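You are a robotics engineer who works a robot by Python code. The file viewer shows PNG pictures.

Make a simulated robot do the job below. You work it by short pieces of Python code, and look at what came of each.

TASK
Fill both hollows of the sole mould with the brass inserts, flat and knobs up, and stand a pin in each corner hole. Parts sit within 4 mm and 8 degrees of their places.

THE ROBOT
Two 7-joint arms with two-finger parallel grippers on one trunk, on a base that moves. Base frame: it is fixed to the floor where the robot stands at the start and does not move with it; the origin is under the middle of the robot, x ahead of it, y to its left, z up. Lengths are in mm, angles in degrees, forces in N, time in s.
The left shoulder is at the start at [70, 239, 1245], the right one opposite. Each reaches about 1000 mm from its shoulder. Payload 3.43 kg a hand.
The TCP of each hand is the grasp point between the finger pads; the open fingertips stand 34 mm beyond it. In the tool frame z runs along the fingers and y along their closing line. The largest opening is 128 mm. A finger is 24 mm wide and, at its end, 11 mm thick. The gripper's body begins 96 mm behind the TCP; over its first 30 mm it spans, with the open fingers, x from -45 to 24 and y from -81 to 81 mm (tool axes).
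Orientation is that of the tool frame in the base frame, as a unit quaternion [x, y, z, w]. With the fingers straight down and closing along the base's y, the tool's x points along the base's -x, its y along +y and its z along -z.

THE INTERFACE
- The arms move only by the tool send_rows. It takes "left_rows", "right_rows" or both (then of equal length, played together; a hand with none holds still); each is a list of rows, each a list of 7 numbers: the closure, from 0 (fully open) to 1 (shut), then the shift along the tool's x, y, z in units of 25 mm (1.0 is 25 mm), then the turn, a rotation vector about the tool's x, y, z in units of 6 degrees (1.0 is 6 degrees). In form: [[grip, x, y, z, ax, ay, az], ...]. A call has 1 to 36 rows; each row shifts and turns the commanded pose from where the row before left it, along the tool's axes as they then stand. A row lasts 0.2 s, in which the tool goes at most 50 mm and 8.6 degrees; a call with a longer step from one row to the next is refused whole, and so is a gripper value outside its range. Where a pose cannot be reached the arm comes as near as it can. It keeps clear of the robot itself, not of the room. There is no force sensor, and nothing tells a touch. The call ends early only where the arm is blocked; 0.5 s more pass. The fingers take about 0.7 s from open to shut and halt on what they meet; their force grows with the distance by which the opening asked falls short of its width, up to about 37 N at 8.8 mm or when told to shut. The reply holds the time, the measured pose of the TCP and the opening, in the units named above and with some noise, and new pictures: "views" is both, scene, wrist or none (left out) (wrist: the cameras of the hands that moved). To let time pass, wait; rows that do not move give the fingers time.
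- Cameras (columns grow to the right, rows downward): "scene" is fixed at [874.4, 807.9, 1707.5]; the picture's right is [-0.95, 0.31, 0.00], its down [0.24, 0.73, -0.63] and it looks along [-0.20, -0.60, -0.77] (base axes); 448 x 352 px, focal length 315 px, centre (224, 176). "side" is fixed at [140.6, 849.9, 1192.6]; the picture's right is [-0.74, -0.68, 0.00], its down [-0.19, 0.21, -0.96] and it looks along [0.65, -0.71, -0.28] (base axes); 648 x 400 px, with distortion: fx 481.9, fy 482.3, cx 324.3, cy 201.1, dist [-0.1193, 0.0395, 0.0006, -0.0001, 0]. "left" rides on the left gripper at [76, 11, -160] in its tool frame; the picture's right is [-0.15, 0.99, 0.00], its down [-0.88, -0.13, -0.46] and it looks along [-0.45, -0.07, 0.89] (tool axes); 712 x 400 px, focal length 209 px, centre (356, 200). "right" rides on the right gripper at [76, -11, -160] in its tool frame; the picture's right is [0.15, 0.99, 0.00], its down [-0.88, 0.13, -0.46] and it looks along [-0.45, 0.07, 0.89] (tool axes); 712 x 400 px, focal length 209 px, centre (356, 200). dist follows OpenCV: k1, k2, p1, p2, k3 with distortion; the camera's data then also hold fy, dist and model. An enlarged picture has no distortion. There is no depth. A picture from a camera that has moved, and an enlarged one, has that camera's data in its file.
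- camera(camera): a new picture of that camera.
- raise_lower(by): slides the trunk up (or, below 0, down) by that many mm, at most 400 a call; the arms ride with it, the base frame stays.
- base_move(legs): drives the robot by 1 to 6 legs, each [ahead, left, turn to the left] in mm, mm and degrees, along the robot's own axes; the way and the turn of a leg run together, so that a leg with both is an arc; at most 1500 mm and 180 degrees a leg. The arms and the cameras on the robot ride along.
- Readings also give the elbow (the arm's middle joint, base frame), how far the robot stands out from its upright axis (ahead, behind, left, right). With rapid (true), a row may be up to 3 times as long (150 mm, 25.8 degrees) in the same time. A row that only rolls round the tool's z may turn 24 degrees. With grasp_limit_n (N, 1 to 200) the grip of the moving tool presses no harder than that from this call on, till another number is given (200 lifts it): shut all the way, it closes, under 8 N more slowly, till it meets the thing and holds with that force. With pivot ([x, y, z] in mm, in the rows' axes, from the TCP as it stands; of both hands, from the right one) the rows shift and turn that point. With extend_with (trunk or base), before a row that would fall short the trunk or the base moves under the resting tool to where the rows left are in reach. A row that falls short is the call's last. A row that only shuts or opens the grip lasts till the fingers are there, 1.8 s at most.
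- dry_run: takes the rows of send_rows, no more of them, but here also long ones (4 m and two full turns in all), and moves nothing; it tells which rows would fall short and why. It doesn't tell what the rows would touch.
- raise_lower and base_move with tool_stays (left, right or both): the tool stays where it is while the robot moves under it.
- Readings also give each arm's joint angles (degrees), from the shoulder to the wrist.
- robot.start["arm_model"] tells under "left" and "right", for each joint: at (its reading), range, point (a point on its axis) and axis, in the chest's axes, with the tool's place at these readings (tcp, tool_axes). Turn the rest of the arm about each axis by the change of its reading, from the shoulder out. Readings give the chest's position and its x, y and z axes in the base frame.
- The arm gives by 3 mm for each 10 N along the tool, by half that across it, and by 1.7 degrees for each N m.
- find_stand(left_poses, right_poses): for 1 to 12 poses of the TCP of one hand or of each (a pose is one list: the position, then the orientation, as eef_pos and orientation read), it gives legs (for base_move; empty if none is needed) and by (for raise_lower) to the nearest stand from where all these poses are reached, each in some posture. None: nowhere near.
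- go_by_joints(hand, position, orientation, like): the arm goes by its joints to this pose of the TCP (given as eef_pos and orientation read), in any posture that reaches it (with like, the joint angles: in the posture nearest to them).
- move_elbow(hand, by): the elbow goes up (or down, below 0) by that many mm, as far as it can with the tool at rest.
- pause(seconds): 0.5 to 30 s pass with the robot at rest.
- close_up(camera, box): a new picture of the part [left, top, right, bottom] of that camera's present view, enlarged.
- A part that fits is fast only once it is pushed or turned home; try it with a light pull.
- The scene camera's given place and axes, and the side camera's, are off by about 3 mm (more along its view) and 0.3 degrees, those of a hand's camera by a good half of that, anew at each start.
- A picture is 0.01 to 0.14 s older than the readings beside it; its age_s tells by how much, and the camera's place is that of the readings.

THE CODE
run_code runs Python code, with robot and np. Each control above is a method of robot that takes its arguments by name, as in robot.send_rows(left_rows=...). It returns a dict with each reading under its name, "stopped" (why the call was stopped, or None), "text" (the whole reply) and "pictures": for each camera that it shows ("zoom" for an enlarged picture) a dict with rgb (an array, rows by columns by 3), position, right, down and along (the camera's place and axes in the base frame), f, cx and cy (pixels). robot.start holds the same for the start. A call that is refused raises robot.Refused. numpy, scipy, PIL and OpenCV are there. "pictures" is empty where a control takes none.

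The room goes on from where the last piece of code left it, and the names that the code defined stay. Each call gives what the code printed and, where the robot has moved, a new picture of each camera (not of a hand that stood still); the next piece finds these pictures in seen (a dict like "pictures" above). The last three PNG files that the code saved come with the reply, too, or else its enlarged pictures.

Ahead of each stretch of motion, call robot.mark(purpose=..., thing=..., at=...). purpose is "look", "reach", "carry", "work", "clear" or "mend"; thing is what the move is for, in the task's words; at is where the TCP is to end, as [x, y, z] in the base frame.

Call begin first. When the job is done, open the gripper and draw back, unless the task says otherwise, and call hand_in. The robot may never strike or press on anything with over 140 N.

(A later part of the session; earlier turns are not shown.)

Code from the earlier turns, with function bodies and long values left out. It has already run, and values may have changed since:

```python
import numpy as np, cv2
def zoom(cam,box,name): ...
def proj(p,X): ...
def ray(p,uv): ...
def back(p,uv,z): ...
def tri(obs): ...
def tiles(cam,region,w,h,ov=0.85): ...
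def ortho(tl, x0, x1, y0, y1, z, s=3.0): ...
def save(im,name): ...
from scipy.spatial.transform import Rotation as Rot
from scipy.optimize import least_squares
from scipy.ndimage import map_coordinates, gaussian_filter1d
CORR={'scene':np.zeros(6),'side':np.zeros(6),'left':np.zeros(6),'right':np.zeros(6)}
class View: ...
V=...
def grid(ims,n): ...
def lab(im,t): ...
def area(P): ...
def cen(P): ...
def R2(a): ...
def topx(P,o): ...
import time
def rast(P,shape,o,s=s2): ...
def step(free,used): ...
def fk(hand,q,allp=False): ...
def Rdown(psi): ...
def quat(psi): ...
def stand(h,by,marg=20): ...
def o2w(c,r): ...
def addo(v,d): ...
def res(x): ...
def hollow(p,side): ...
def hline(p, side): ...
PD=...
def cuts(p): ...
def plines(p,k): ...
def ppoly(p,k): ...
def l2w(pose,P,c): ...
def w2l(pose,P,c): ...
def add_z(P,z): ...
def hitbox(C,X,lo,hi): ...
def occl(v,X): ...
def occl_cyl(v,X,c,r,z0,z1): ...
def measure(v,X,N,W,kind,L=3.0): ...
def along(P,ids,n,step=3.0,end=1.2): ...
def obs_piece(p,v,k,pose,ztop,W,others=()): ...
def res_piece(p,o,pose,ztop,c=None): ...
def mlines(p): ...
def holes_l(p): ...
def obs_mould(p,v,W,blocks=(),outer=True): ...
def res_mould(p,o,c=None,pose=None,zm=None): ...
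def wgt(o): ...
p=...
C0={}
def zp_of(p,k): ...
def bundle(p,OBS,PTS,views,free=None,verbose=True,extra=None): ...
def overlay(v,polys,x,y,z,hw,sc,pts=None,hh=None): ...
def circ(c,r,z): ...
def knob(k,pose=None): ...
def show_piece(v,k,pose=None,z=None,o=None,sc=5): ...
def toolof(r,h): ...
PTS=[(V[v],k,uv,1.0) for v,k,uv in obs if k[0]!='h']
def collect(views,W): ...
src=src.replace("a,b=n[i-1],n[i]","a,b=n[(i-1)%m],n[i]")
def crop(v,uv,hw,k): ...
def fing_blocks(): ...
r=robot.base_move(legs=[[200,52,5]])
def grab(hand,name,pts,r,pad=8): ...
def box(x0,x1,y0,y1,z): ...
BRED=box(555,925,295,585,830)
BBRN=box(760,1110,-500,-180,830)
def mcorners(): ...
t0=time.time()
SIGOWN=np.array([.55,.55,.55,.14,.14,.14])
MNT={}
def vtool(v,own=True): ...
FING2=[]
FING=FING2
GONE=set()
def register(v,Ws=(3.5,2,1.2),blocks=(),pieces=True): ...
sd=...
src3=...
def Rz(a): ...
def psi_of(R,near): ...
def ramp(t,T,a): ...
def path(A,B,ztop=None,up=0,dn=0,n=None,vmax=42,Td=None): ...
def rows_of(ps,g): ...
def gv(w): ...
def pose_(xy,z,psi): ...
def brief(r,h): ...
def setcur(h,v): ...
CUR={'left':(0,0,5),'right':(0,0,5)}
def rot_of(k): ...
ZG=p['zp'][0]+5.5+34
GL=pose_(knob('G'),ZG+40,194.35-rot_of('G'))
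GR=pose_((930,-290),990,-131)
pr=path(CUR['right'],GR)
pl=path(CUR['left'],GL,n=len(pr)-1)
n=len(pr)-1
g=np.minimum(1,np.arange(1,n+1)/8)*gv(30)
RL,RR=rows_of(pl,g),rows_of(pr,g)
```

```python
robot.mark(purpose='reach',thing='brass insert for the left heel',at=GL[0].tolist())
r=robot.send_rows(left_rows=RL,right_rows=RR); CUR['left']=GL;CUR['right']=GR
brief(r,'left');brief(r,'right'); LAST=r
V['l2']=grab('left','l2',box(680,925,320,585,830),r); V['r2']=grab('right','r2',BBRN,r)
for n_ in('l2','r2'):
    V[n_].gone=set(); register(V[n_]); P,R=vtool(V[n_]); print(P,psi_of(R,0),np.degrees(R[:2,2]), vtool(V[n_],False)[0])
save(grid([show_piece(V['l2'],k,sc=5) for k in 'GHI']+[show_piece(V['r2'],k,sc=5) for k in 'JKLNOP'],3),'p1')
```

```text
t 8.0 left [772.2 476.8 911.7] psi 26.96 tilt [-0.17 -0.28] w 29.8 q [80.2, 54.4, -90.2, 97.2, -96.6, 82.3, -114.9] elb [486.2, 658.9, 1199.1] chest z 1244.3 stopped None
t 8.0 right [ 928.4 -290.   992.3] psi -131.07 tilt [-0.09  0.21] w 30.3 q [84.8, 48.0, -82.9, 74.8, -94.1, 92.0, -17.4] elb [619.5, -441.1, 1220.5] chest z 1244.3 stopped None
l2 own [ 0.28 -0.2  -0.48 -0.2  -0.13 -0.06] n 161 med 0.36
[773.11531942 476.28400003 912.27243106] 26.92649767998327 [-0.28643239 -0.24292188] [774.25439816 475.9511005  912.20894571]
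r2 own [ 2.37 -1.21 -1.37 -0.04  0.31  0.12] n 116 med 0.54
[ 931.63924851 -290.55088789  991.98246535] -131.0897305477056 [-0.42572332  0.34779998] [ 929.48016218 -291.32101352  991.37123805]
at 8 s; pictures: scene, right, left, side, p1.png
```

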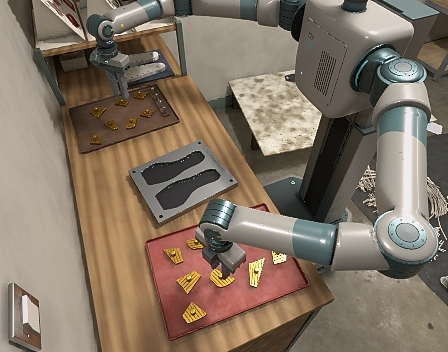

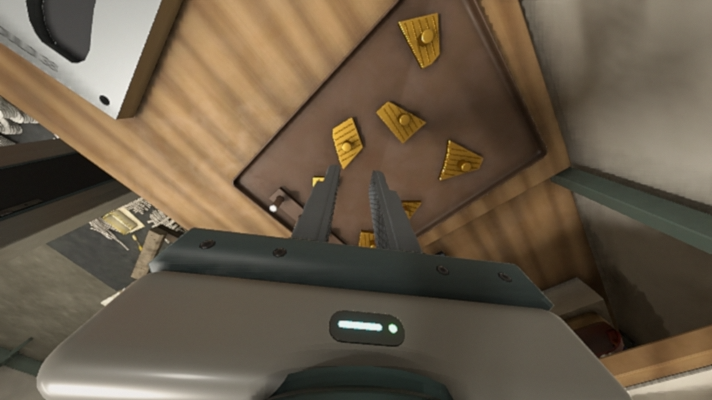

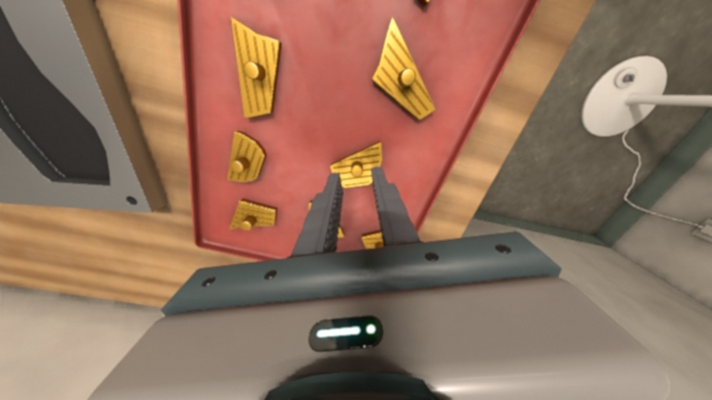

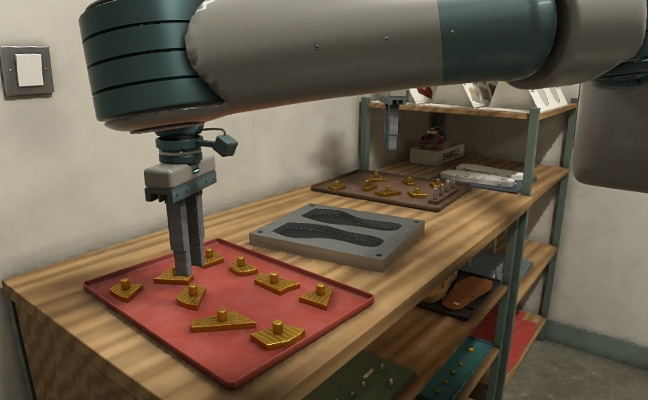

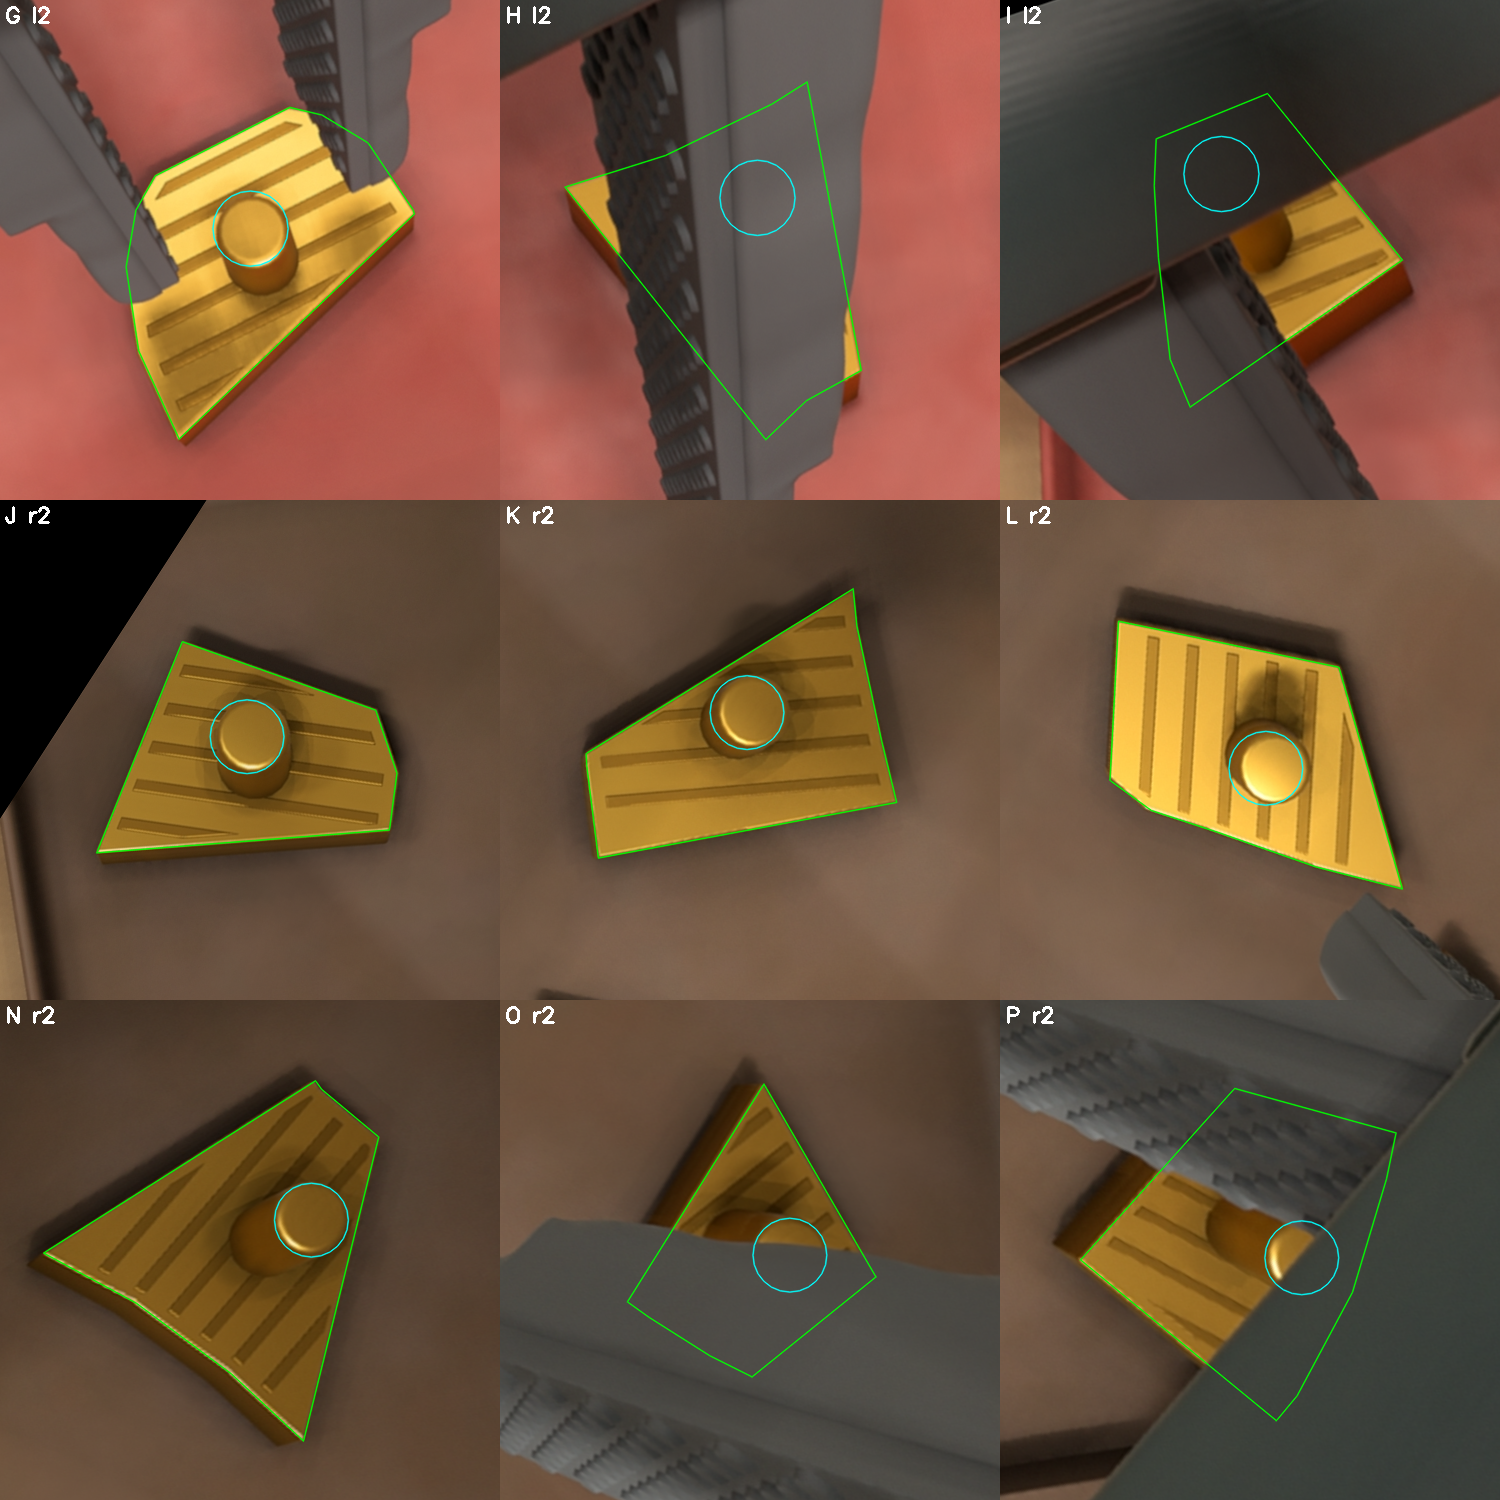

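```python
SIGOWN=np.array([.8,.8,.8,.17,.17,.17])
def grab_box(hand,name,region,r):
    v=View(hand,tiles(hand,region,118,66,0.92),name)
    v.tools=[toolof(r,h_) for h_ in('left','right')]; v.read={k:r[k] for k in r if k not in('pictures','text')}; v.gone=set(GONE)
    return v
o=V['l2'].own; V['l2']=grab_box('left','l2',[0,0,445,250],r); V['l2'].own=o
o=V['r2'].own; V['r2']=grab_box('right','r2',[0,0,545,250],r); V['r2'].own=o
register(V['l2']);register(V['r2'])
for W in (1.2,1.0):
    OBS=collect(V.values(),W); sd=bundle(p,OBS,PTS,list(V.values()),verbose=W==1.0,extra=fing_blocks())
for v in V.values(): print(v.name,np.round(v.own,2))
print(np.round(sd['co'],2),np.round(sd['ca'],2))
for n_ in('l2','r2'):
    P,R=vtool(V[n_]); print(P,psi_of(R,0),np.degrees(R[:2,2]))
print(knob('G'))
for o in OBS:
    if o['t']=='piece' and o['v'].name in('l2','r2') and len(o['uv'])>5:
        rr=res_piece(p,o,p['ps'+o['k']],zp_of(p,o['k'])); print(o['v'].name,o['k'],len(rr),[(int(i),round(float(np.median(rr[o['ii']==i])),2)) for i in np.unique(o['ii'])])
```

```text
l2 own [-0.2  -0.87 -0.38 -0.06 -0.2  -0.06] n 243 med 0.53
r2 own [ 0.67 -1.17 -0.62 -0.09  0.02  0.04] n 171 med 0.83
cw [0.93] [0.04]
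cg [0.56] [0.03]
th [10.01] [0.09]
kh [16.42] [0.12]
bev [ 0.31  0.32 -0.22  0.03] [0.16 0.16 0.1  0.06]
md [151.79 129.83] [0.14 0.13]
hp [135.88 111.87] [0.13 0.11]
hr [6.34] [0.03]
zm [845.75] [0.63]
zp [831.86 831.77] [0.64 0.64]
mp [792.28  87.43  14.28] [0.42 0.4  0.05]
dep [13.9] [100.]
c_scene [ 0.56 -0.51 -2.41 -0.12 -0.02 -0.23] [0.91 0.64 0.94 0.02 0.04 0.04]
c_side [-0.88  0.61  1.6  -0.3  -0.12  0.01] [0.99 0.59 0.92 0.01 0.05 0.02]
c_left [-0.82 -0.79  0.43 -0.11 -0.02 -0.04] [0.36 0.34 0.5  0.08 0.08 0.08]
c_right [ 0.88  0.79  1.27 -0.11  0.01 -0.14] [0.33 0.33 0.49 0.08 0.08 0.08]
median |r| 0.2509829781385464 4666
scene [0. 0. 0. 0. 0. 0.]
side [0. 0. 0. 0. 0. 0.]
l0 [-0.25 -0.41 -0.21 -0.06  0.18 -0.02]
r0 [ 0.91 -0.17  0.41 -0.04  0.06 -0.1 ]
l1 [-0.1  -0.17  0.49 -0.11  0.01  0.02]
r1 [-0.7   0.68 -0.59  0.01 -0.08 -0.01]
l2 [-0.29 -0.6  -0.19 -0.07 -0.12 -0.07]
r2 [ 0.19 -0.46 -0.46 -0.08 -0.   -0.01]
[0.1  0.12 0.11 0.1  0.13 0.1  0.12 0.11 0.12 0.11 0.1  0.1  0.07 0.14] [0.2  0.22 0.17 0.15 0.2  0.27 0.42 0.25 0.2  0.16 0.15 0.15 0.19 0.4 ]
[773.44680504 475.76485374 912.01172047] 26.91334089865788 [-0.16147742 -0.2014804 ]
[ 930.09933788 -290.71940773  991.4651408 ] -131.06298064730802 [-0.12180664  0.19876097]
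[774.39763902 476.45326528]
l2 G 22 [(3, -0.02), (28, 0.01)]
l2 F 11 [(18, 0.08), (19, 0.08)]
l2 I 8 [(28, -0.06)]
l2 B 40 [(0, -0.07), (1, -0.01), (2, -0.03), (23, 0.05), (24, -0.06), (25, -0.02), (26, -0.05), (27, -0.0), (28, -0.06)]
l2 C 24 [(19, 0.34), (28, 0.02), (29, -0.07)]
l2 A 45 [(8, 0.06), (28, -0.04), (29, -0.03), (30, -0.03)]
r2 J 34 [(17, 0.08), (29, 0.03), (30, 0.02)]
r2 K 23 [(3, 0.1), (21, 0.05), (22, 0.02), (23, -0.02), (28, -0.07), (29, -0.02)]
r2 N 40 [(4, -0.07), (5, -0.02), (6, -0.0), (21, 0.07), (28, 0.01)]
r2 O 11 [(28, -0.01), (29, -0.02)]
at 8 s; pictures: 259_zoom.png, 260_zoom.png, 261_zoom.png
```

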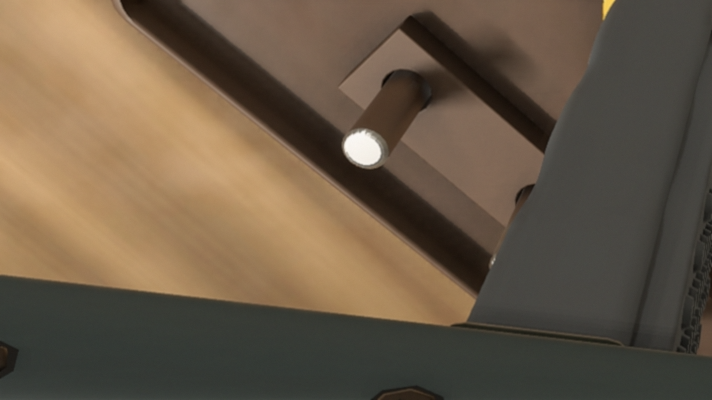

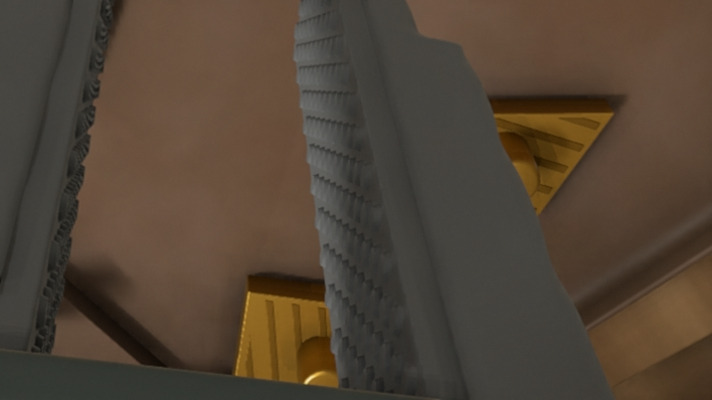

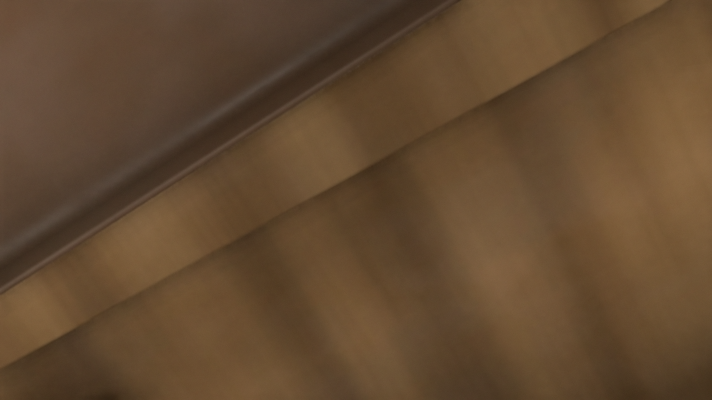

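```python
src=src.replace("b=(c[:,2]+3)/(c.sum(1)+9); sc_=np.gradient(b); thr=.0022","b=(c[:,2]-c[:,1])/(c.sum(1)+9); sc_=np.gradient(b); thr=.003").replace("(good&(ii>=2*m)&(s>0),'any',8)","(good&(ii>=2*m),'any',8)")
exec(src); open('model.py','w').write(src)
for W in (1.0,):
    OBS=collect(V.values(),W); sd=bundle(p,OBS,PTS,list(V.values()),extra=fing_blocks())
src4=r'''
PLACED={}   # piece -> pose in the mould frame (dx,dy,dang) from its nominal place
PINNED=set()
def zfloor_top(): return p['zm'][0]-p['dep'][0]+p['th'][0]
def place_pose(k,d=(0,0,0)): return np.array([*l2w(p['mp'],C0[k]+d[:2],0),p['mp'][2]+d[2]])
def rel_pose(k,pose): return np.array([*(w2l(p['mp'],pose[:2],0)-C0[k]),(pose[2]-p['mp'][2]+180)%360-180])
def sdist(P,Q):
    c=P.astype('f4').reshape(-1,1,2); return np.array([cv2.pointPolygonTest(c,(float(a),float(b)),True) for a,b in Q])
def block_prism(P,z0,z1,m):
    def f(v,X):
        bad=np.zeros(len(X),bool)
        if len(X)==0: return bad
        uv=v.proj(X)
        for z in np.linspace(z0,z1,3): bad|=sdist(P,v.back(uv,z)[:,:2])>-m
        return bad
    return f
def blocks_now(held=None):
    B=[]
    for k,d in PLACED.items():
        ps=place_pose(k,d); P=l2w(ps,ppoly(p,k)[0],C0[k]); z=zfloor_top()
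        B.append(lambda v,X,P=P,z=z: (sdist(P,v.back(v.proj(X),z)[:,:2])>-1.6))
        B.append(lambda v,X,c=knob(k,ps),z=z: occl_cyl(v,X,c,10,z+4,z+17))
    for j in PINNED: B.append(lambda v,X,c=l2w(p['mp'],holes_l(p)[j],0): occl_cyl(v,X,c,9,p['zm'][0],p['zm'][0]+32))
    if held:
        k,ps,z=held; B.append(block_prism(l2w(ps,ppoly(p,k)[0],C0[k]),z-10,z,2.5))
    return B
def fit_view(v,k=None,pose=None,z=None,inhand=None,Ws=(3,1.5,.9,.7),zsig=.1,quiet=False):
    """registers the view; with k also the piece: on a known level z, or held with the in-hand pose as a first guess"""
    d=np.zeros(4); v.pins=set(PINNED)
    def ppose(own,d):
        if inhand is None: return pose+d[:3],z+d[3]
        C,R=v.pose(own); t,Rm=MNT[v.cam]; Rt=R.T@Rm; P=C-Rt@t
        X=P+Rt@inhand[0]; ax=Rt@inhand[1]
        return np.array([X[0],X[1],np.degrees(np.arctan2(ax[1],ax[0]))])+d[:3],X[2]+d[3]
    for W in Ws:
        held=(k,*ppose(v.own,d)) if k else None
        O=[obs_mould(p,v,W,blocks_now(held))]
        O+=[obs_piece(p,v,j,p['ps'+j],zp_of(p,j),W,[knob(i) for i in PD if i!=j and i not in v.gone]) for j in PD if j not in v.gone and j!=k]
        O=[o for o in O if len(o['uv'])]
        ok=obs_piece(p,v,k,held[1],held[2],W if inhand is None else min(W,1.2)) if k else None
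        def f(x):
            c=CORR[v.cam]+x[:6]
            r=[wgt(o)*(res_mould(p,o,c) if o['t']=='mould' else res_piece(p,o,p['ps'+o['k']],zp_of(p,o['k']),c)) for o in O]
            if k: r.append(wgt(ok)*res_piece(p,ok,*ppose(x[:6],x[6:]),c))
            return np.concatenate(r+[x[:6]/SIGOWN*.7,x[6:]/([3,3,4,zsig] if inhand is None else [.5,.5,.7,zsig])])
        s=least_squares(f,np.concatenate([v.own,d]),loss='cauchy',f_scale=max(1.5,W*1.5)); v.own=s.x[:6]; d=s.x[6:]
    sdv=np.sqrt(np.diag(np.linalg.inv(s.jac.T@s.jac)))
    v.O=O; v.ok=ok
    if not quiet: print(v.name,'own',np.round(v.own,2),'sd',np.round(sdv[:6],2),'n',[(o.get('k','m'),len(o['uv'])) for o in O],'med',np.round(np.median(abs(s.fun)),2))
    if k:
        ps,zz=ppose(v.own,d); rr=res_piece(p,ok,ps,zz)
        if not quiet: print(' piece',k,'shift',np.round(d,2),'sd',np.round(sdv[6:],2),'z',round(zz,2),[(int(i),int((ok['ii']==i).sum()),round(float(np.median(rr[ok['ii']==i])),2)) for i in np.unique(ok['ii'])])
        P,Rt=vtool(v); a=np.radians(ps[2])
        return ps,zz,(Rt.T@(np.array([ps[0],ps[1],zz])-P),Rt.T@[np.cos(a),np.sin(a),0],Rt.T@[0,0,1.])
def tool_for(inh,ps,z,near):
    a=np.radians(ps[2]); xw=np.array([np.cos(a),np.sin(a),0]); zw=np.array([0,0,1.])
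    A=np.stack([inh[1],np.cross(inh[2],inh[1]),inh[2]],1); Rt=np.stack([xw,np.cross(zw,xw),zw],1)@A.T
    return (np.array([ps[0],ps[1],z])-Rt@inh[0],Rt,psi_of(Rt,near))
def go(h,ps,g,goal=None,**kw):
    global LAST
    r=robot.send_rows(**{h+'_rows':rows_of(ps,g) if not isinstance(ps[0][0],float) else ps},**kw); LAST=r
    if goal is not None: CUR[h]=goal
    brief(r,h); return r
NV=[10]
def look(h,region):
    NV[0]+=1; return grab_box(h,h[0]+str(NV[0]),region,LAST)
'''
open('model4.py','w').write(src4); exec(src4)
setcur('left',V['l2']); setcur('right',V['r2'])
ZG=p['zp'][0]+5.5+34
G1=pose_(knob('G'),ZG,194.3-rot_of('G'))
ps=path(CUR['left'],G1,n=4); rows=rows_of(ps,gv(30))
robot.mark(purpose='reach',thing='brass insert for the left heel',at=G1[0].tolist())
r=go('left',rows+[[1.0,0,0,0,0,0,0]],None,G1)
v=look('left',[130,20,450,255]); vg=v
ps_,z_,INH=fit_view(v,'G',p['psG'],zp_of(p,'G'))
print(INH,vtool(v)[0],G1[0])
save(show_piece(v,'G',ps_,z_,v.ok,sc=9),'p1')
```

```text
cw [0.96] [0.04]
cg [0.59] [0.03]
th [9.97] [0.09]
kh [16.43] [0.12]
bev [ 0.22  0.19 -0.22  0.06] [0.16 0.15 0.09 0.05]
md [151.81 129.82] [0.14 0.12]
hp [135.86 111.87] [0.13 0.1 ]
hr [6.32] [0.03]
zm [845.79] [0.62]
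zp [831.92 831.79] [0.63 0.63]
mp [792.22  87.46  14.28] [0.41 0.4  0.05]
dep [13.9] [100.]
c_scene [ 0.66 -0.6  -2.36 -0.11 -0.01 -0.23] [0.9  0.63 0.94 0.02 0.04 0.04]
c_side [-0.84  0.56  1.64 -0.3  -0.12  0.01] [0.99 0.59 0.92 0.01 0.05 0.02]
c_left [-0.81 -0.78  0.44 -0.11 -0.02 -0.04] [0.36 0.34 0.5  0.08 0.08 0.08]
c_right [ 0.92  0.8   1.26 -0.12  0.02 -0.14] [0.33 0.33 0.49 0.08 0.08 0.08]
median |r| 0.2582184727684603 5044
t 9.6 left [774.7 478.4 871.3] psi 26.96 tilt [-0.14  0.08] w 13.6 q [76.7, 53.3, -91.2, 95.1, -99.4, 78.9, -115.3] elb [490.4, 651.1, 1179.1] chest z 1245.5 stopped None
l11 own [-1.3   0.19  0.28 -0.15 -0.09 -0.13] sd [0.25 0.11 0.12 0.03 0.06 0.03] n [('H', 8), ('F', 11), ('B', 39), ('C', 42), ('A', 45)] med 0.26
 piece G shift [ 0.09  0.12 -0.09  0.  ] sd [0.07 0.05 0.08 0.09] z 831.92 [(2, 1, -0.06), (3, 4, -0.01), (24, 2, -0.07), (27, 3, 0.08), (28, 20, 0.01)]
(array([-1.7063257 ,  1.26568702, 39.39824113]), array([ 9.99999382e-01, -7.91692422e-04,  7.80268669e-04]), array([ 7.85081167e-04,  6.09675508e-03, -9.99981106e-01])) [774.76919637 476.38535767 871.30881961] [774.33011164 476.44270479 871.41691137]
at 10 s; pictures: scene, left, side, p1.png
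```

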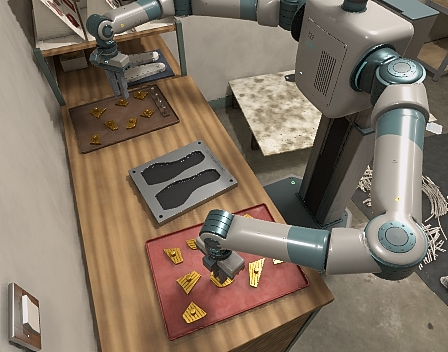

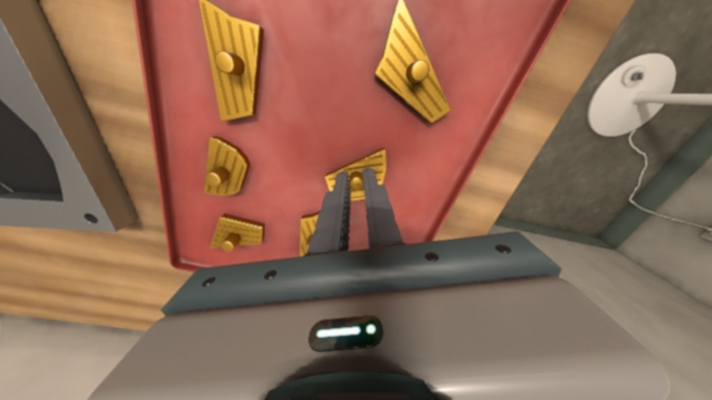

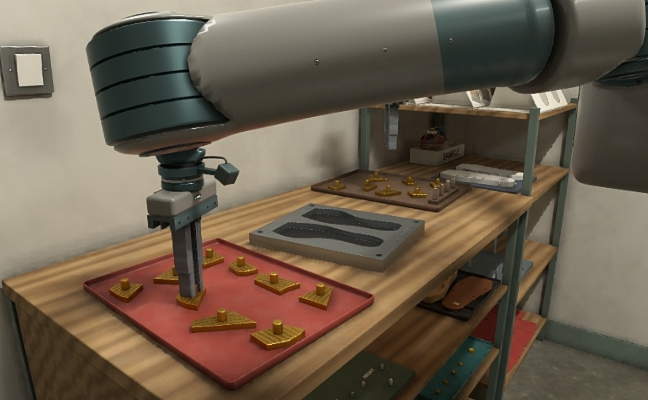

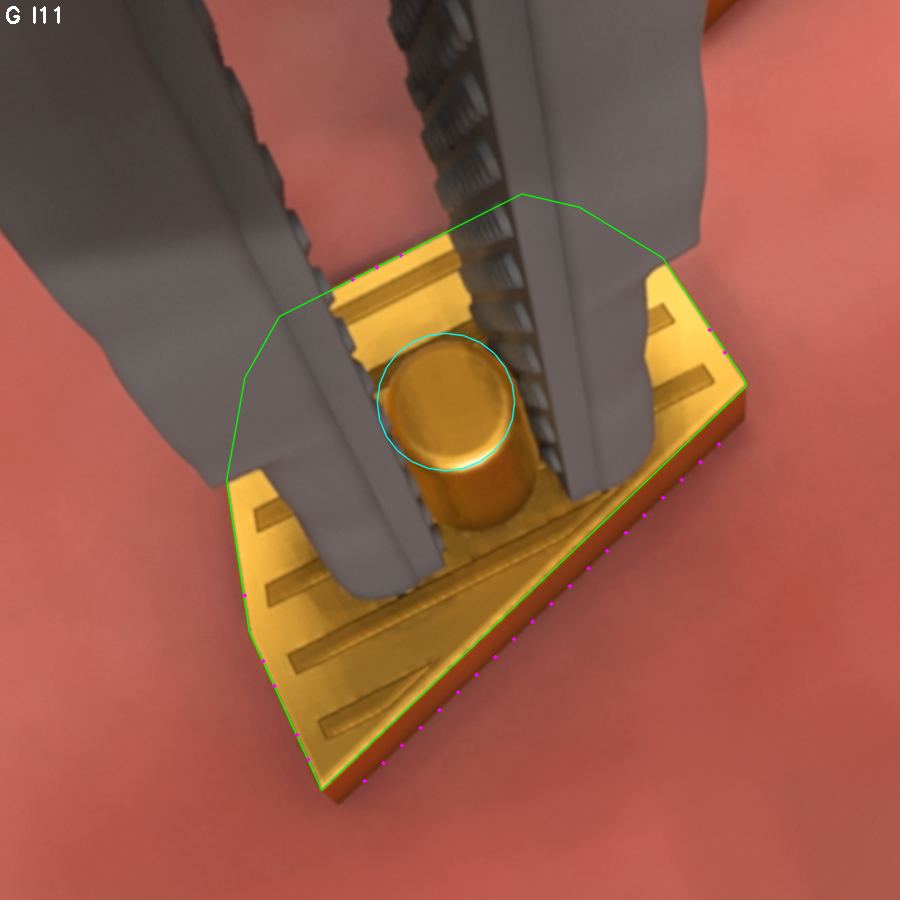

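```python
src=src.replace("((14,14.5,-15,35),(15,24,-100,-3))","((13,12.5,-15,35),(13,21,-100,-5))"); exec(src)
src5=r'''
NAME={'G':'left heel','D':'left hollow, second from the heel','H':'left waist','F':'left hollow, fourth from the heel','J':'left ball, outer side','P':'left ball, inner side','I':'left toe, outer side','M':'left toe, inner side',
'B':'right heel','K':'right hollow, second from the heel','N':'right waist','C':'right hollow, fourth from the heel','A':'right ball, inner side','E':'right ball, outer side','L':'right toe, inner side','O':'right toe, outer side'}
def thing(k): return 'brass insert ('+NAME[k]+')'
def soften(inh):
    nz=inh[2]*[1,.4,1]; nz/=np.linalg.norm(nz); ax=inh[1]-nz*(nz@inh[1]); return (inh[0],ax/np.linalg.norm(ax),nz)
def mregion(h,r=None):
    pc=robot.camera(camera=h)['pictures'][h]; X=np.array(mcorners()); 
    pts=np.vstack([X[a]+(X[b]-X[a])*np.linspace(0,1,30)[:,None] for a,b in((0,1),(1,3),(3,2),(2,0))])
    pts=pts[(pts-pc['position'])@pc['along']>20]; uv=np.clip(proj(pc,pts),0,[712,262])
    l,t=np.maximum(uv.min(0)-6,0); rr,b=np.minimum(uv.max(0)+6,[712,262])
    return [min(l,300),min(t,140),max(rr,418),max(b,215)]
def carry(h,k,d=(0,0,0),ztop=None,dry=False):
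    global HOV
    near=CUR[h][2]+rot_of(k)
    B=tool_for(soften(INH),place_pose(k,np.array(d)),p['zm'][0]+3+p['th'][0],near)
    ps=path(CUR[h],B,ztop=ztop or ZG+54,up=31,dn=14); rows=rows_of(ps,1.0)
    t=robot.dry_run(**{h+'_rows':rows})['text']; print(len(rows),t,B[0],B[2])
    if dry or 'every row' not in t: return None
    robot.mark(purpose='carry',thing=thing(k),at=(B[0]-[0,0,3+p['dep'][0]]).tolist())
    r=go(h,rows,None,B); GONE.add(k); HOV=B
    return r
def show_place(v,k,ps,z,sc=9,hw=55):
    zm=p['zm'][0]; P=l2w(ps,ppoly(p,k)[0],C0[k])
    pol=[(add_z(l2w(p['mp'],hollow(p,s),0),zm),(255,60,60)) for s in(0,1)]+[(add_z(P,z),(0,255,0))]
    pol+=[(add_z(l2w(place_pose(j,d),ppoly(p,j)[0],C0[j]),zfloor_top()),(0,200,255)) for j,d in PLACED.items() if j!=k]
    uv=np.vstack([o['uv'] for o in v.O]+([v.ok['uv']] if v.ok else []))
    return lab(overlay(v,pol,ps[0],ps[1],z,hw,sc,uv),k+' '+v.name)
def clear_of(k,d):
    P=l2w(np.array([*(C0[k]+d[:2]),d[2]]),ppoly(p,k)[0],C0[k]); H=hollow(p,PD[k][0])
    out={'wall':round(float(min(sdist(H,P).min(),-sdist(P,H).max())),2)}
    for j,e in PLACED.items():
        if j==k: continue
        Q=l2w(np.array([*(C0[j]+e[:2]),e[2]]),ppoly(p,j)[0],C0[j]); g=min(-sdist(Q,P).max(),-sdist(P,Q).max())
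        if g<5: out[j]=round(float(g),2)
    return out
def hover_look(h,k,zsig=.15):
    global VH,PH,ZH,INH2
    VH=look(h,mregion(h)); PH,ZH,INH2=fit_view(VH,k,inhand=INH,zsig=zsig)
    d=rel_pose(k,PH); P,R=vtool(VH)
    print(' off place',np.round(d,2),'bottom over rim',round(ZH-p['th'][0]-p['zm'][0],2),clear_of(k,d),'tool',np.round(P,2),'tilt',np.round(np.degrees(R[:2,2]),2))
    save(show_place(VH,k,PH,ZH),'p1'); return d
'''
open('model5.py','w').write(src5); exec(src5)
setcur('left',vg)
if carry('left','G'): d=hover_look('left','G')
```

```text
27 every row is in reach [688.97262257 114.21308126 898.15697184] 194.2350937560928
t 16.3 left [690.9 114.9 897.9] psi 194.48 tilt [ 0.58 -0.04] w 13.6 q [71.6, 19.1, -85.5, 111.5, -107.5, 94.7, 100.5] elb [629.6, 448.5, 1118.7] chest z 1245.8 stopped None
l12 own [-0.24 -1.76 -0.01  0.04 -0.02  0.07] sd [0.05 0.08 0.03 0.02 0.01 0.  ] n [('m', 193), ('D', 43), ('C', 12)] med 0.48
 piece G shift [ 0.6   0.04 -0.06  1.8 ] sd [0.06 0.04 0.07 0.22] z 860.3 [(2, 4, -0.02), (3, 5, 0.03), (24, 3, 0.02), (28, 20, 0.0)]
 off place [ 4.17 -0.66  0.13] bottom over rim 4.54 {'wall': 0.35} tool [692.3  114.53 897.9 ] tilt [ 0.47 -0.07]
at 16 s; pictures: scene, left, side, p1.png
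```

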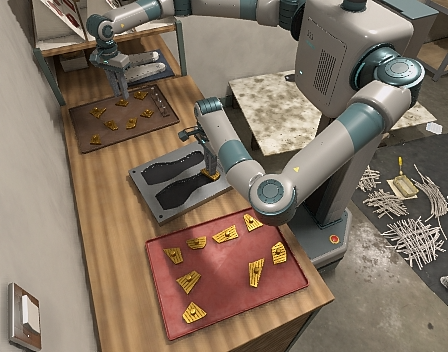

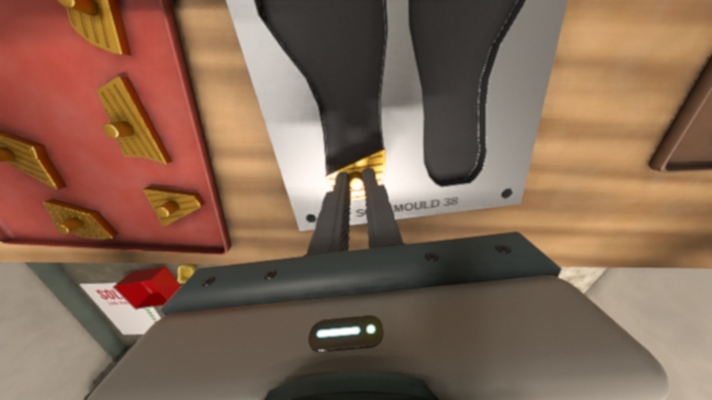

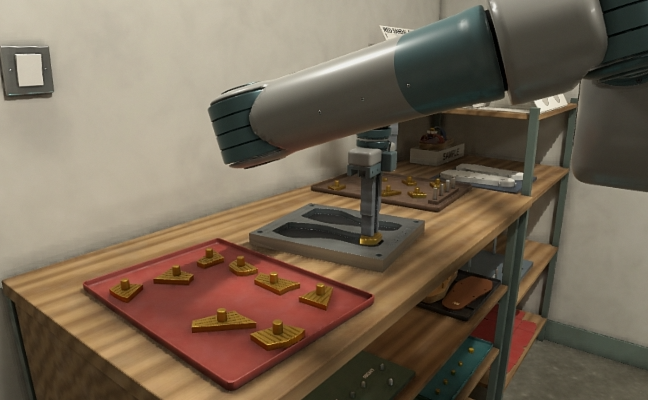

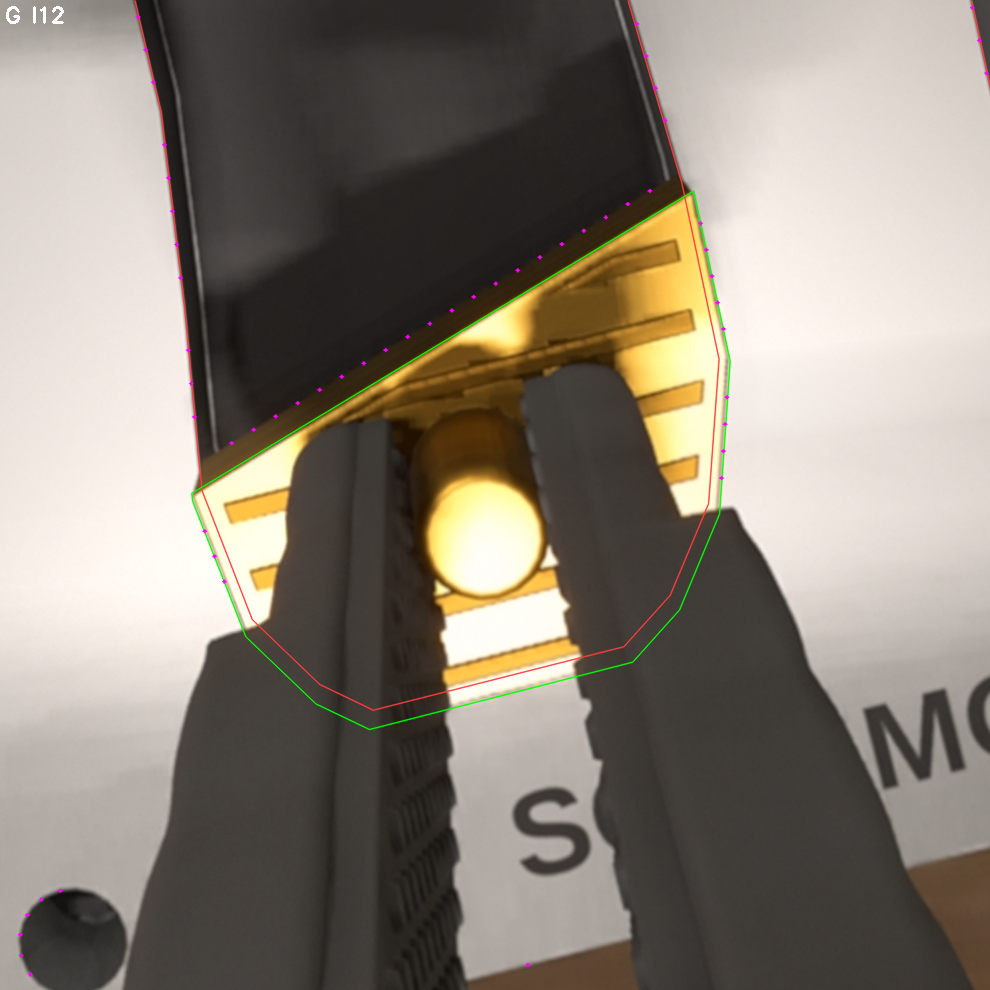

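```python
src6=r'''
def inhand_img(v,inh,hw=45,sc=8,dz=0):
    P,Rt=vtool(v); ex,ez=inh[1],inh[2]; ey=np.cross(ez,ex); g=hw-(np.arange(int(2*hw*sc))+.5)/sc
    Xt=inh[0]+ez*dz+g[:,None,None]*ex+g[None,:,None]*ey; X=P+Xt@Rt.T
    return v.samp(X),X
def slip(v0,v1,k,inh,sc=8,hw=45):
    a,X=inhand_img(v0,inh,hw,sc); b,X1=inhand_img(v1,inh,hw,sc)
    P=ppoly(p,k)[0]-C0[k]; m=np.zeros(a.shape[:2],'u1'); cv2.fillPoly(m,[np.round(np.stack([(hw-P[:,1])*sc,(hw-P[:,0])*sc],1)).astype('i4')],1)
    m=cv2.erode(m,np.ones((11,11))); occ=occl(v0,X.reshape(-1,3)).reshape(m.shape); m[occ]=0
    kn=p['kn'+k]; cv2.line(m,(int((hw-kn[1])*sc),int((hw-kn[0])*sc)),(int((hw-kn[1])*sc),int((hw-kn[0])*sc)),0,int(19*sc))
    def feat(im):
        g=np.log(im.astype('f4').sum(2)+30); g=cv2.GaussianBlur(g,(0,0),1.5); gx,gy=cv2.Sobel(g,cv2.CV_32F,1,0),cv2.Sobel(g,cv2.CV_32F,0,1)
        e=np.sqrt(gx*gx+gy*gy); e=e/(cv2.GaussianBlur(e,(0,0),14)+.02); return gx/(cv2.GaussianBlur(np.sqrt(gx*gx+gy*gy),(0,0),14)+.02),gy/(cv2.GaussianBlur(np.sqrt(gx*gx+gy*gy),(0,0),14)+.02)
    fa,fb=feat(a),feat(b); rr,cc=np.nonzero(m); Q=np.stack([hw-(rr+.5)/sc,hw-(cc+.5)/sc],1); A=np.concatenate([fa[0][rr,cc],fa[1][rr,cc]])
    def cost(d):
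        q=Q@R2(d[2]).T+d[:2]; co=[(hw-q[:,0])*sc-.5,(hw-q[:,1])*sc-.5]
        B=np.concatenate([map_coordinates(fb[0],co,order=1),map_coordinates(fb[1],co,order=1)]); return -A@B/np.linalg.norm(A)/np.linalg.norm(B)
    from scipy.optimize import minimize
    s=min((minimize(cost,x0,method='Nelder-Mead',options=dict(initial_simplex=x0+np.vstack([np.zeros(3),np.eye(3)*.3]),xatol=.01,fatol=1e-4)) for x0 in(np.zeros(3),)),key=lambda s:s.fun)
    mix=np.dstack([a.mean(2)/a.mean(2)[m>0].mean(),b.mean(2)/b.mean(2)[m>0].mean(),b.mean(2)/b.mean(2)[m>0].mean()])
    return s.x,-s.fun,np.hstack([a,b,(mix*170).clip(0,255).astype('u1')])
'''
open('model6.py','w').write(src6); exec(src6)
ds,cc_,im=slip(vg,VH,'G',INH); print(ds,cc_); save(im,'p1')
vs=grab('side','s12',add_z(np.array(box(640,740,60,170,0))[:,:2],850).tolist()+[[690,114,880]],LAST); vs.gone=set(GONE)
P,Rt=vtool(VH); X=P+Rt@INH[0]; ax=Rt@INH[1]; ph=np.array([X[0],X[1],np.degrees(np.arctan2(ax[1],ax[0]))]); print(X,rel_pose('G',ph))
Pw=l2w(ph,ppoly(p,'G')[0],C0['G']); im,f=crop(vs,vs.proj(X),150,3)
for L in(add_z(Pw,X[2]),add_z(Pw,X[2]-10)): cv2.polylines(im,[np.round(f(vs.proj(L))*16).astype('i4')],True,(0,255,0),1,cv2.LINE_AA,4)
cv2.polylines(im,[np.round(f(vs.proj(add_z(l2w(p['mp'],hollow(p,0),0),p['zm'][0])))*16).astype('i4')],True,(255,0,0),1,cv2.LINE_AA,4)
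save(im,'p2')
```

```text
[-0.0777415  -0.00931235  0.05357818] 0.6906131505966187
[691.28945534 112.83109655 858.49894684] [ 3.58082367 -0.55032728  0.19515631]
at 16 s; pictures: p2.png
```

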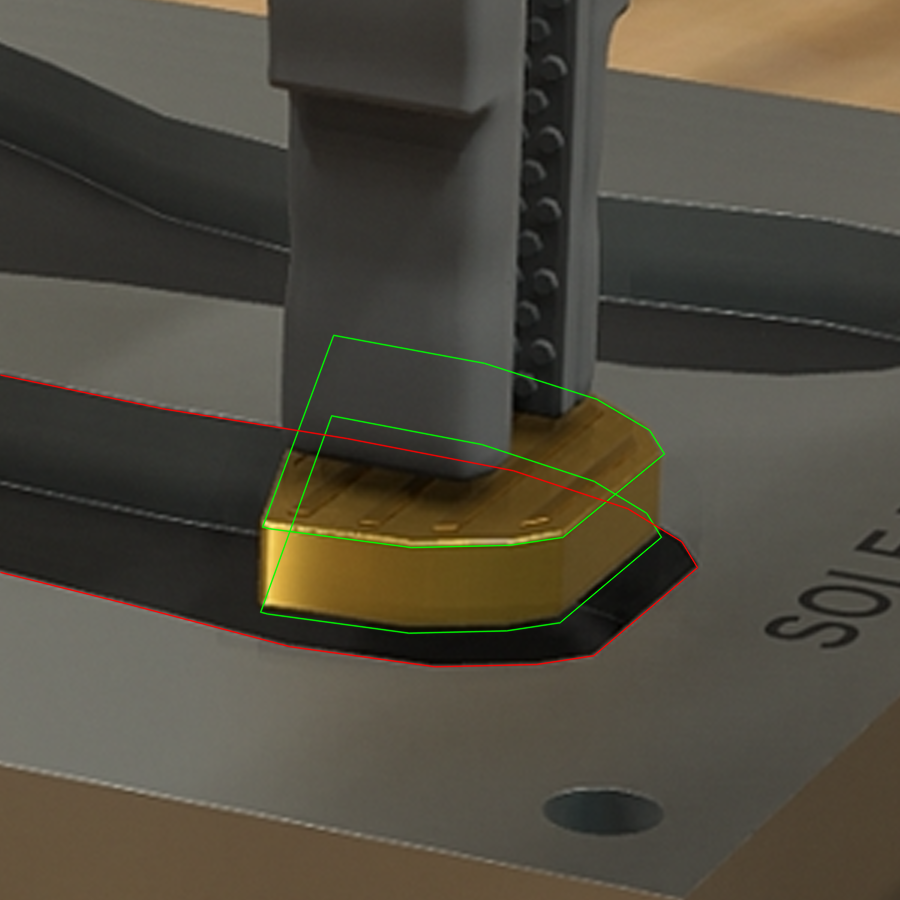

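```python
src7=r'''
def held_pose(v,inh,ds=(0,0,0)):
    ey=np.cross(inh[2],inh[1]); a=np.radians(ds[2])
    i2=(inh[0]+ds[0]*inh[1]+ds[1]*ey,inh[1]*np.cos(a)+ey*np.sin(a),inh[2])
    P,Rt=vtool(v); X=P+Rt@i2[0]; ax=Rt@i2[1]
    return np.array([X[0],X[1],np.degrees(np.arctan2(ax[1],ax[0]))]),X[2],i2
def reg_view(v,k=None,Ws=(3,1.5,.9,.7)):
    v.pins=set(PINNED)
    for W in Ws:
        held=(k,*held_pose(v,INH)[:2]) if k else None
        O=[obs_mould(p,v,W,blocks_now(held))]
        O+=[obs_piece(p,v,j,p['ps'+j],zp_of(p,j),W,[knob(i) for i in PD if i!=j and i not in v.gone]) for j in PD if j not in v.gone]
        O=[o for o in O if len(o['uv'])]
        def f(x):
            c=CORR[v.cam]+x
            return np.concatenate([wgt(o)*(res_mould(p,o,c) if o['t']=='mould' else .5*res_piece(p,o,p['ps'+o['k']],zp_of(p,o['k']),c)) for o in O]+[x/SIGOWN*.7])
        s=least_squares(f,v.own,loss='cauchy',f_scale=max(1.5,W*1.5)); v.own=s.x
    sdv=np.sqrt(np.diag(np.linalg.inv(s.jac.T@s.jac))); v.O=O; v.ok=None
    print(v.name,'own',np.round(v.own,2),'sd',np.round(sdv,2),'n',[(o.get('k','m'),len(o['uv'])) for o in O],'med',np.round(np.median(abs(s.fun)),2))
def hover_look(h,k):
    global VH,PH,ZH,INH2,DH
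    VH=look(h,mregion(h)); reg_view(VH,k)
    ds,cc,im=slip(vg,VH,k,INH); PH,ZH,INH2=held_pose(VH,INH,ds); setcur(h,VH)
    DH=rel_pose(k,PH); P,R=vtool(VH)
    print(' slip',np.round(ds,2),round(cc,2),'off place',np.round(DH,2),'bottom over rim',round(ZH-p['th'][0]-p['zm'][0],2),clear_of(k,DH),'tool',np.round(P,2),'tilt',np.round(np.degrees((R@soften(INH)[2])[:2]),2))
    save(show_place(VH,k,PH,ZH),'p1'); return DH
def adjust(h,k,over,d=(0,0,0),n=3):
    B=tool_for(soften(INH2),place_pose(k,np.array(d,float)),p['zm'][0]+over+p['th'][0],CUR[h][2])
    print('asked',np.round(B[0]-CUR[h][0],2))
    return go(h,rows_of(path(CUR[h],B,n=n),1.0),None,B)
'''
open('model7.py','w').write(src7); exec(src7)
reg_view(VH,'G'); ds,cc_,im=slip(vg,VH,'G',INH); PH,ZH,INH2=held_pose(VH,INH,ds); setcur('left',VH); print(rel_pose('G',PH))
V['l11']=vg; vg.gone={'G'}; V['l12']=VH
adjust('left','G',1.5,n=2); hover_look('left','G')
```

```text
l12 own [-0.22 -1.79 -0.05  0.05 -0.01  0.07] sd [0.05 0.08 0.04 0.02 0.01 0.01] n [('m', 194), ('D', 43), ('C', 13)] med 0.51
[ 3.52660523 -0.5561923   0.23206327]
asked [-3.28 -0.29 -1.28]
t 17.1 left [687.5 115.5 896.8] psi 194.48 tilt [ 0.29 -0.43] w 13.6 q [71.3, 19.4, -85.4, 112.0, -107.5, 94.4, 100.6] elb [626.4, 453.6, 1116.1] chest z 1245.8 stopped None
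l13 own [-0.97 -0.97  0.78 -0.01 -0.11  0.02] sd [0.05 0.09 0.04 0.02 0.01 0.01] n [('m', 192), ('D', 45), ('C', 14)] med 0.45
 slip [-0.08 -0.01  0.03] 0.69 off place [0.71 0.63 0.25] bottom over rim 1.55 {'wall': 0.22} tool [689.46 115.29 896.69] tilt [-0.18  0.38]
at 17 s; pictures: scene, side, p1.png
```

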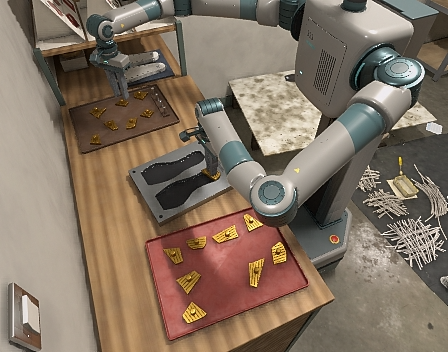

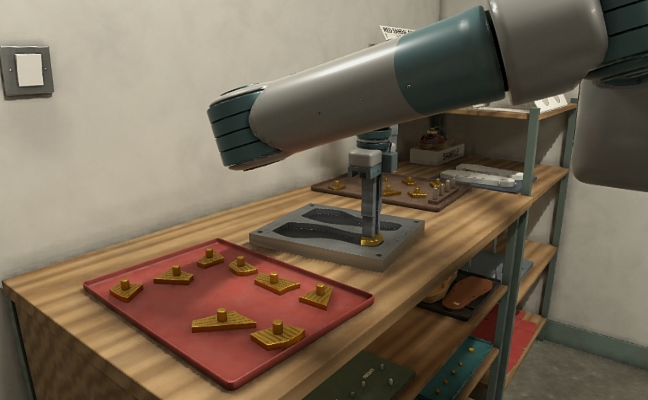

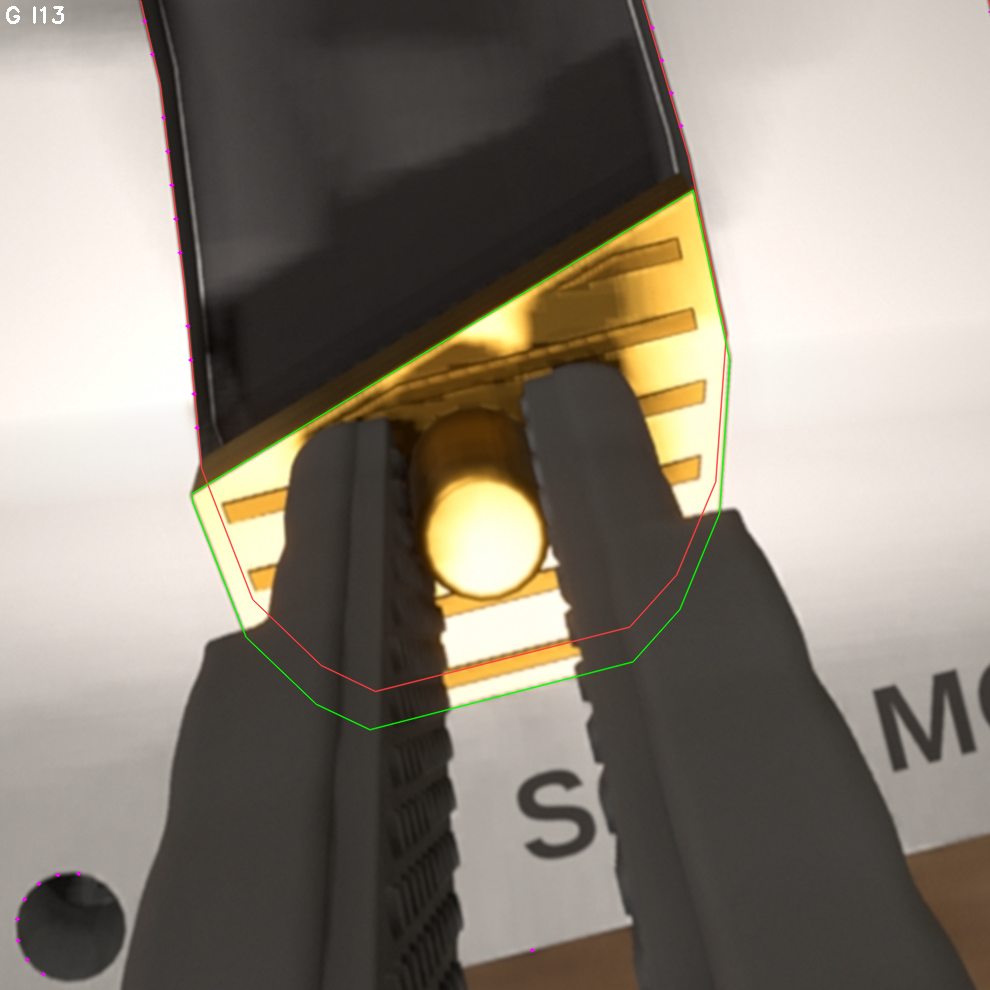

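```python
LAST=robot.pause(seconds=0.6); brief(LAST,'left'); hover_look('left','G')
```

```text
t 17.7 left [687.4 115.5 896.9] psi 194.48 tilt [ 0.29 -0.43] w 13.6 q [71.3, 19.4, -85.4, 112.0, -107.5, 94.4, 100.6] elb [626.4, 453.6, 1116.1] chest z 1245.8 stopped None
l14 own [-0.95 -0.97  0.82 -0.01 -0.11  0.02] sd [0.05 0.08 0.04 0.02 0.01 0.01] n [('m', 192), ('D', 45), ('C', 14)] med 0.45
 slip [-0.08 -0.02  0.03] 0.69 off place [0.52 0.62 0.24] bottom over rim 1.64 {'wall': 0.25} tool [689.28 115.23 896.79] tilt [-0.16  0.36]
at 18 s; pictures: scene, side, p1.png
```

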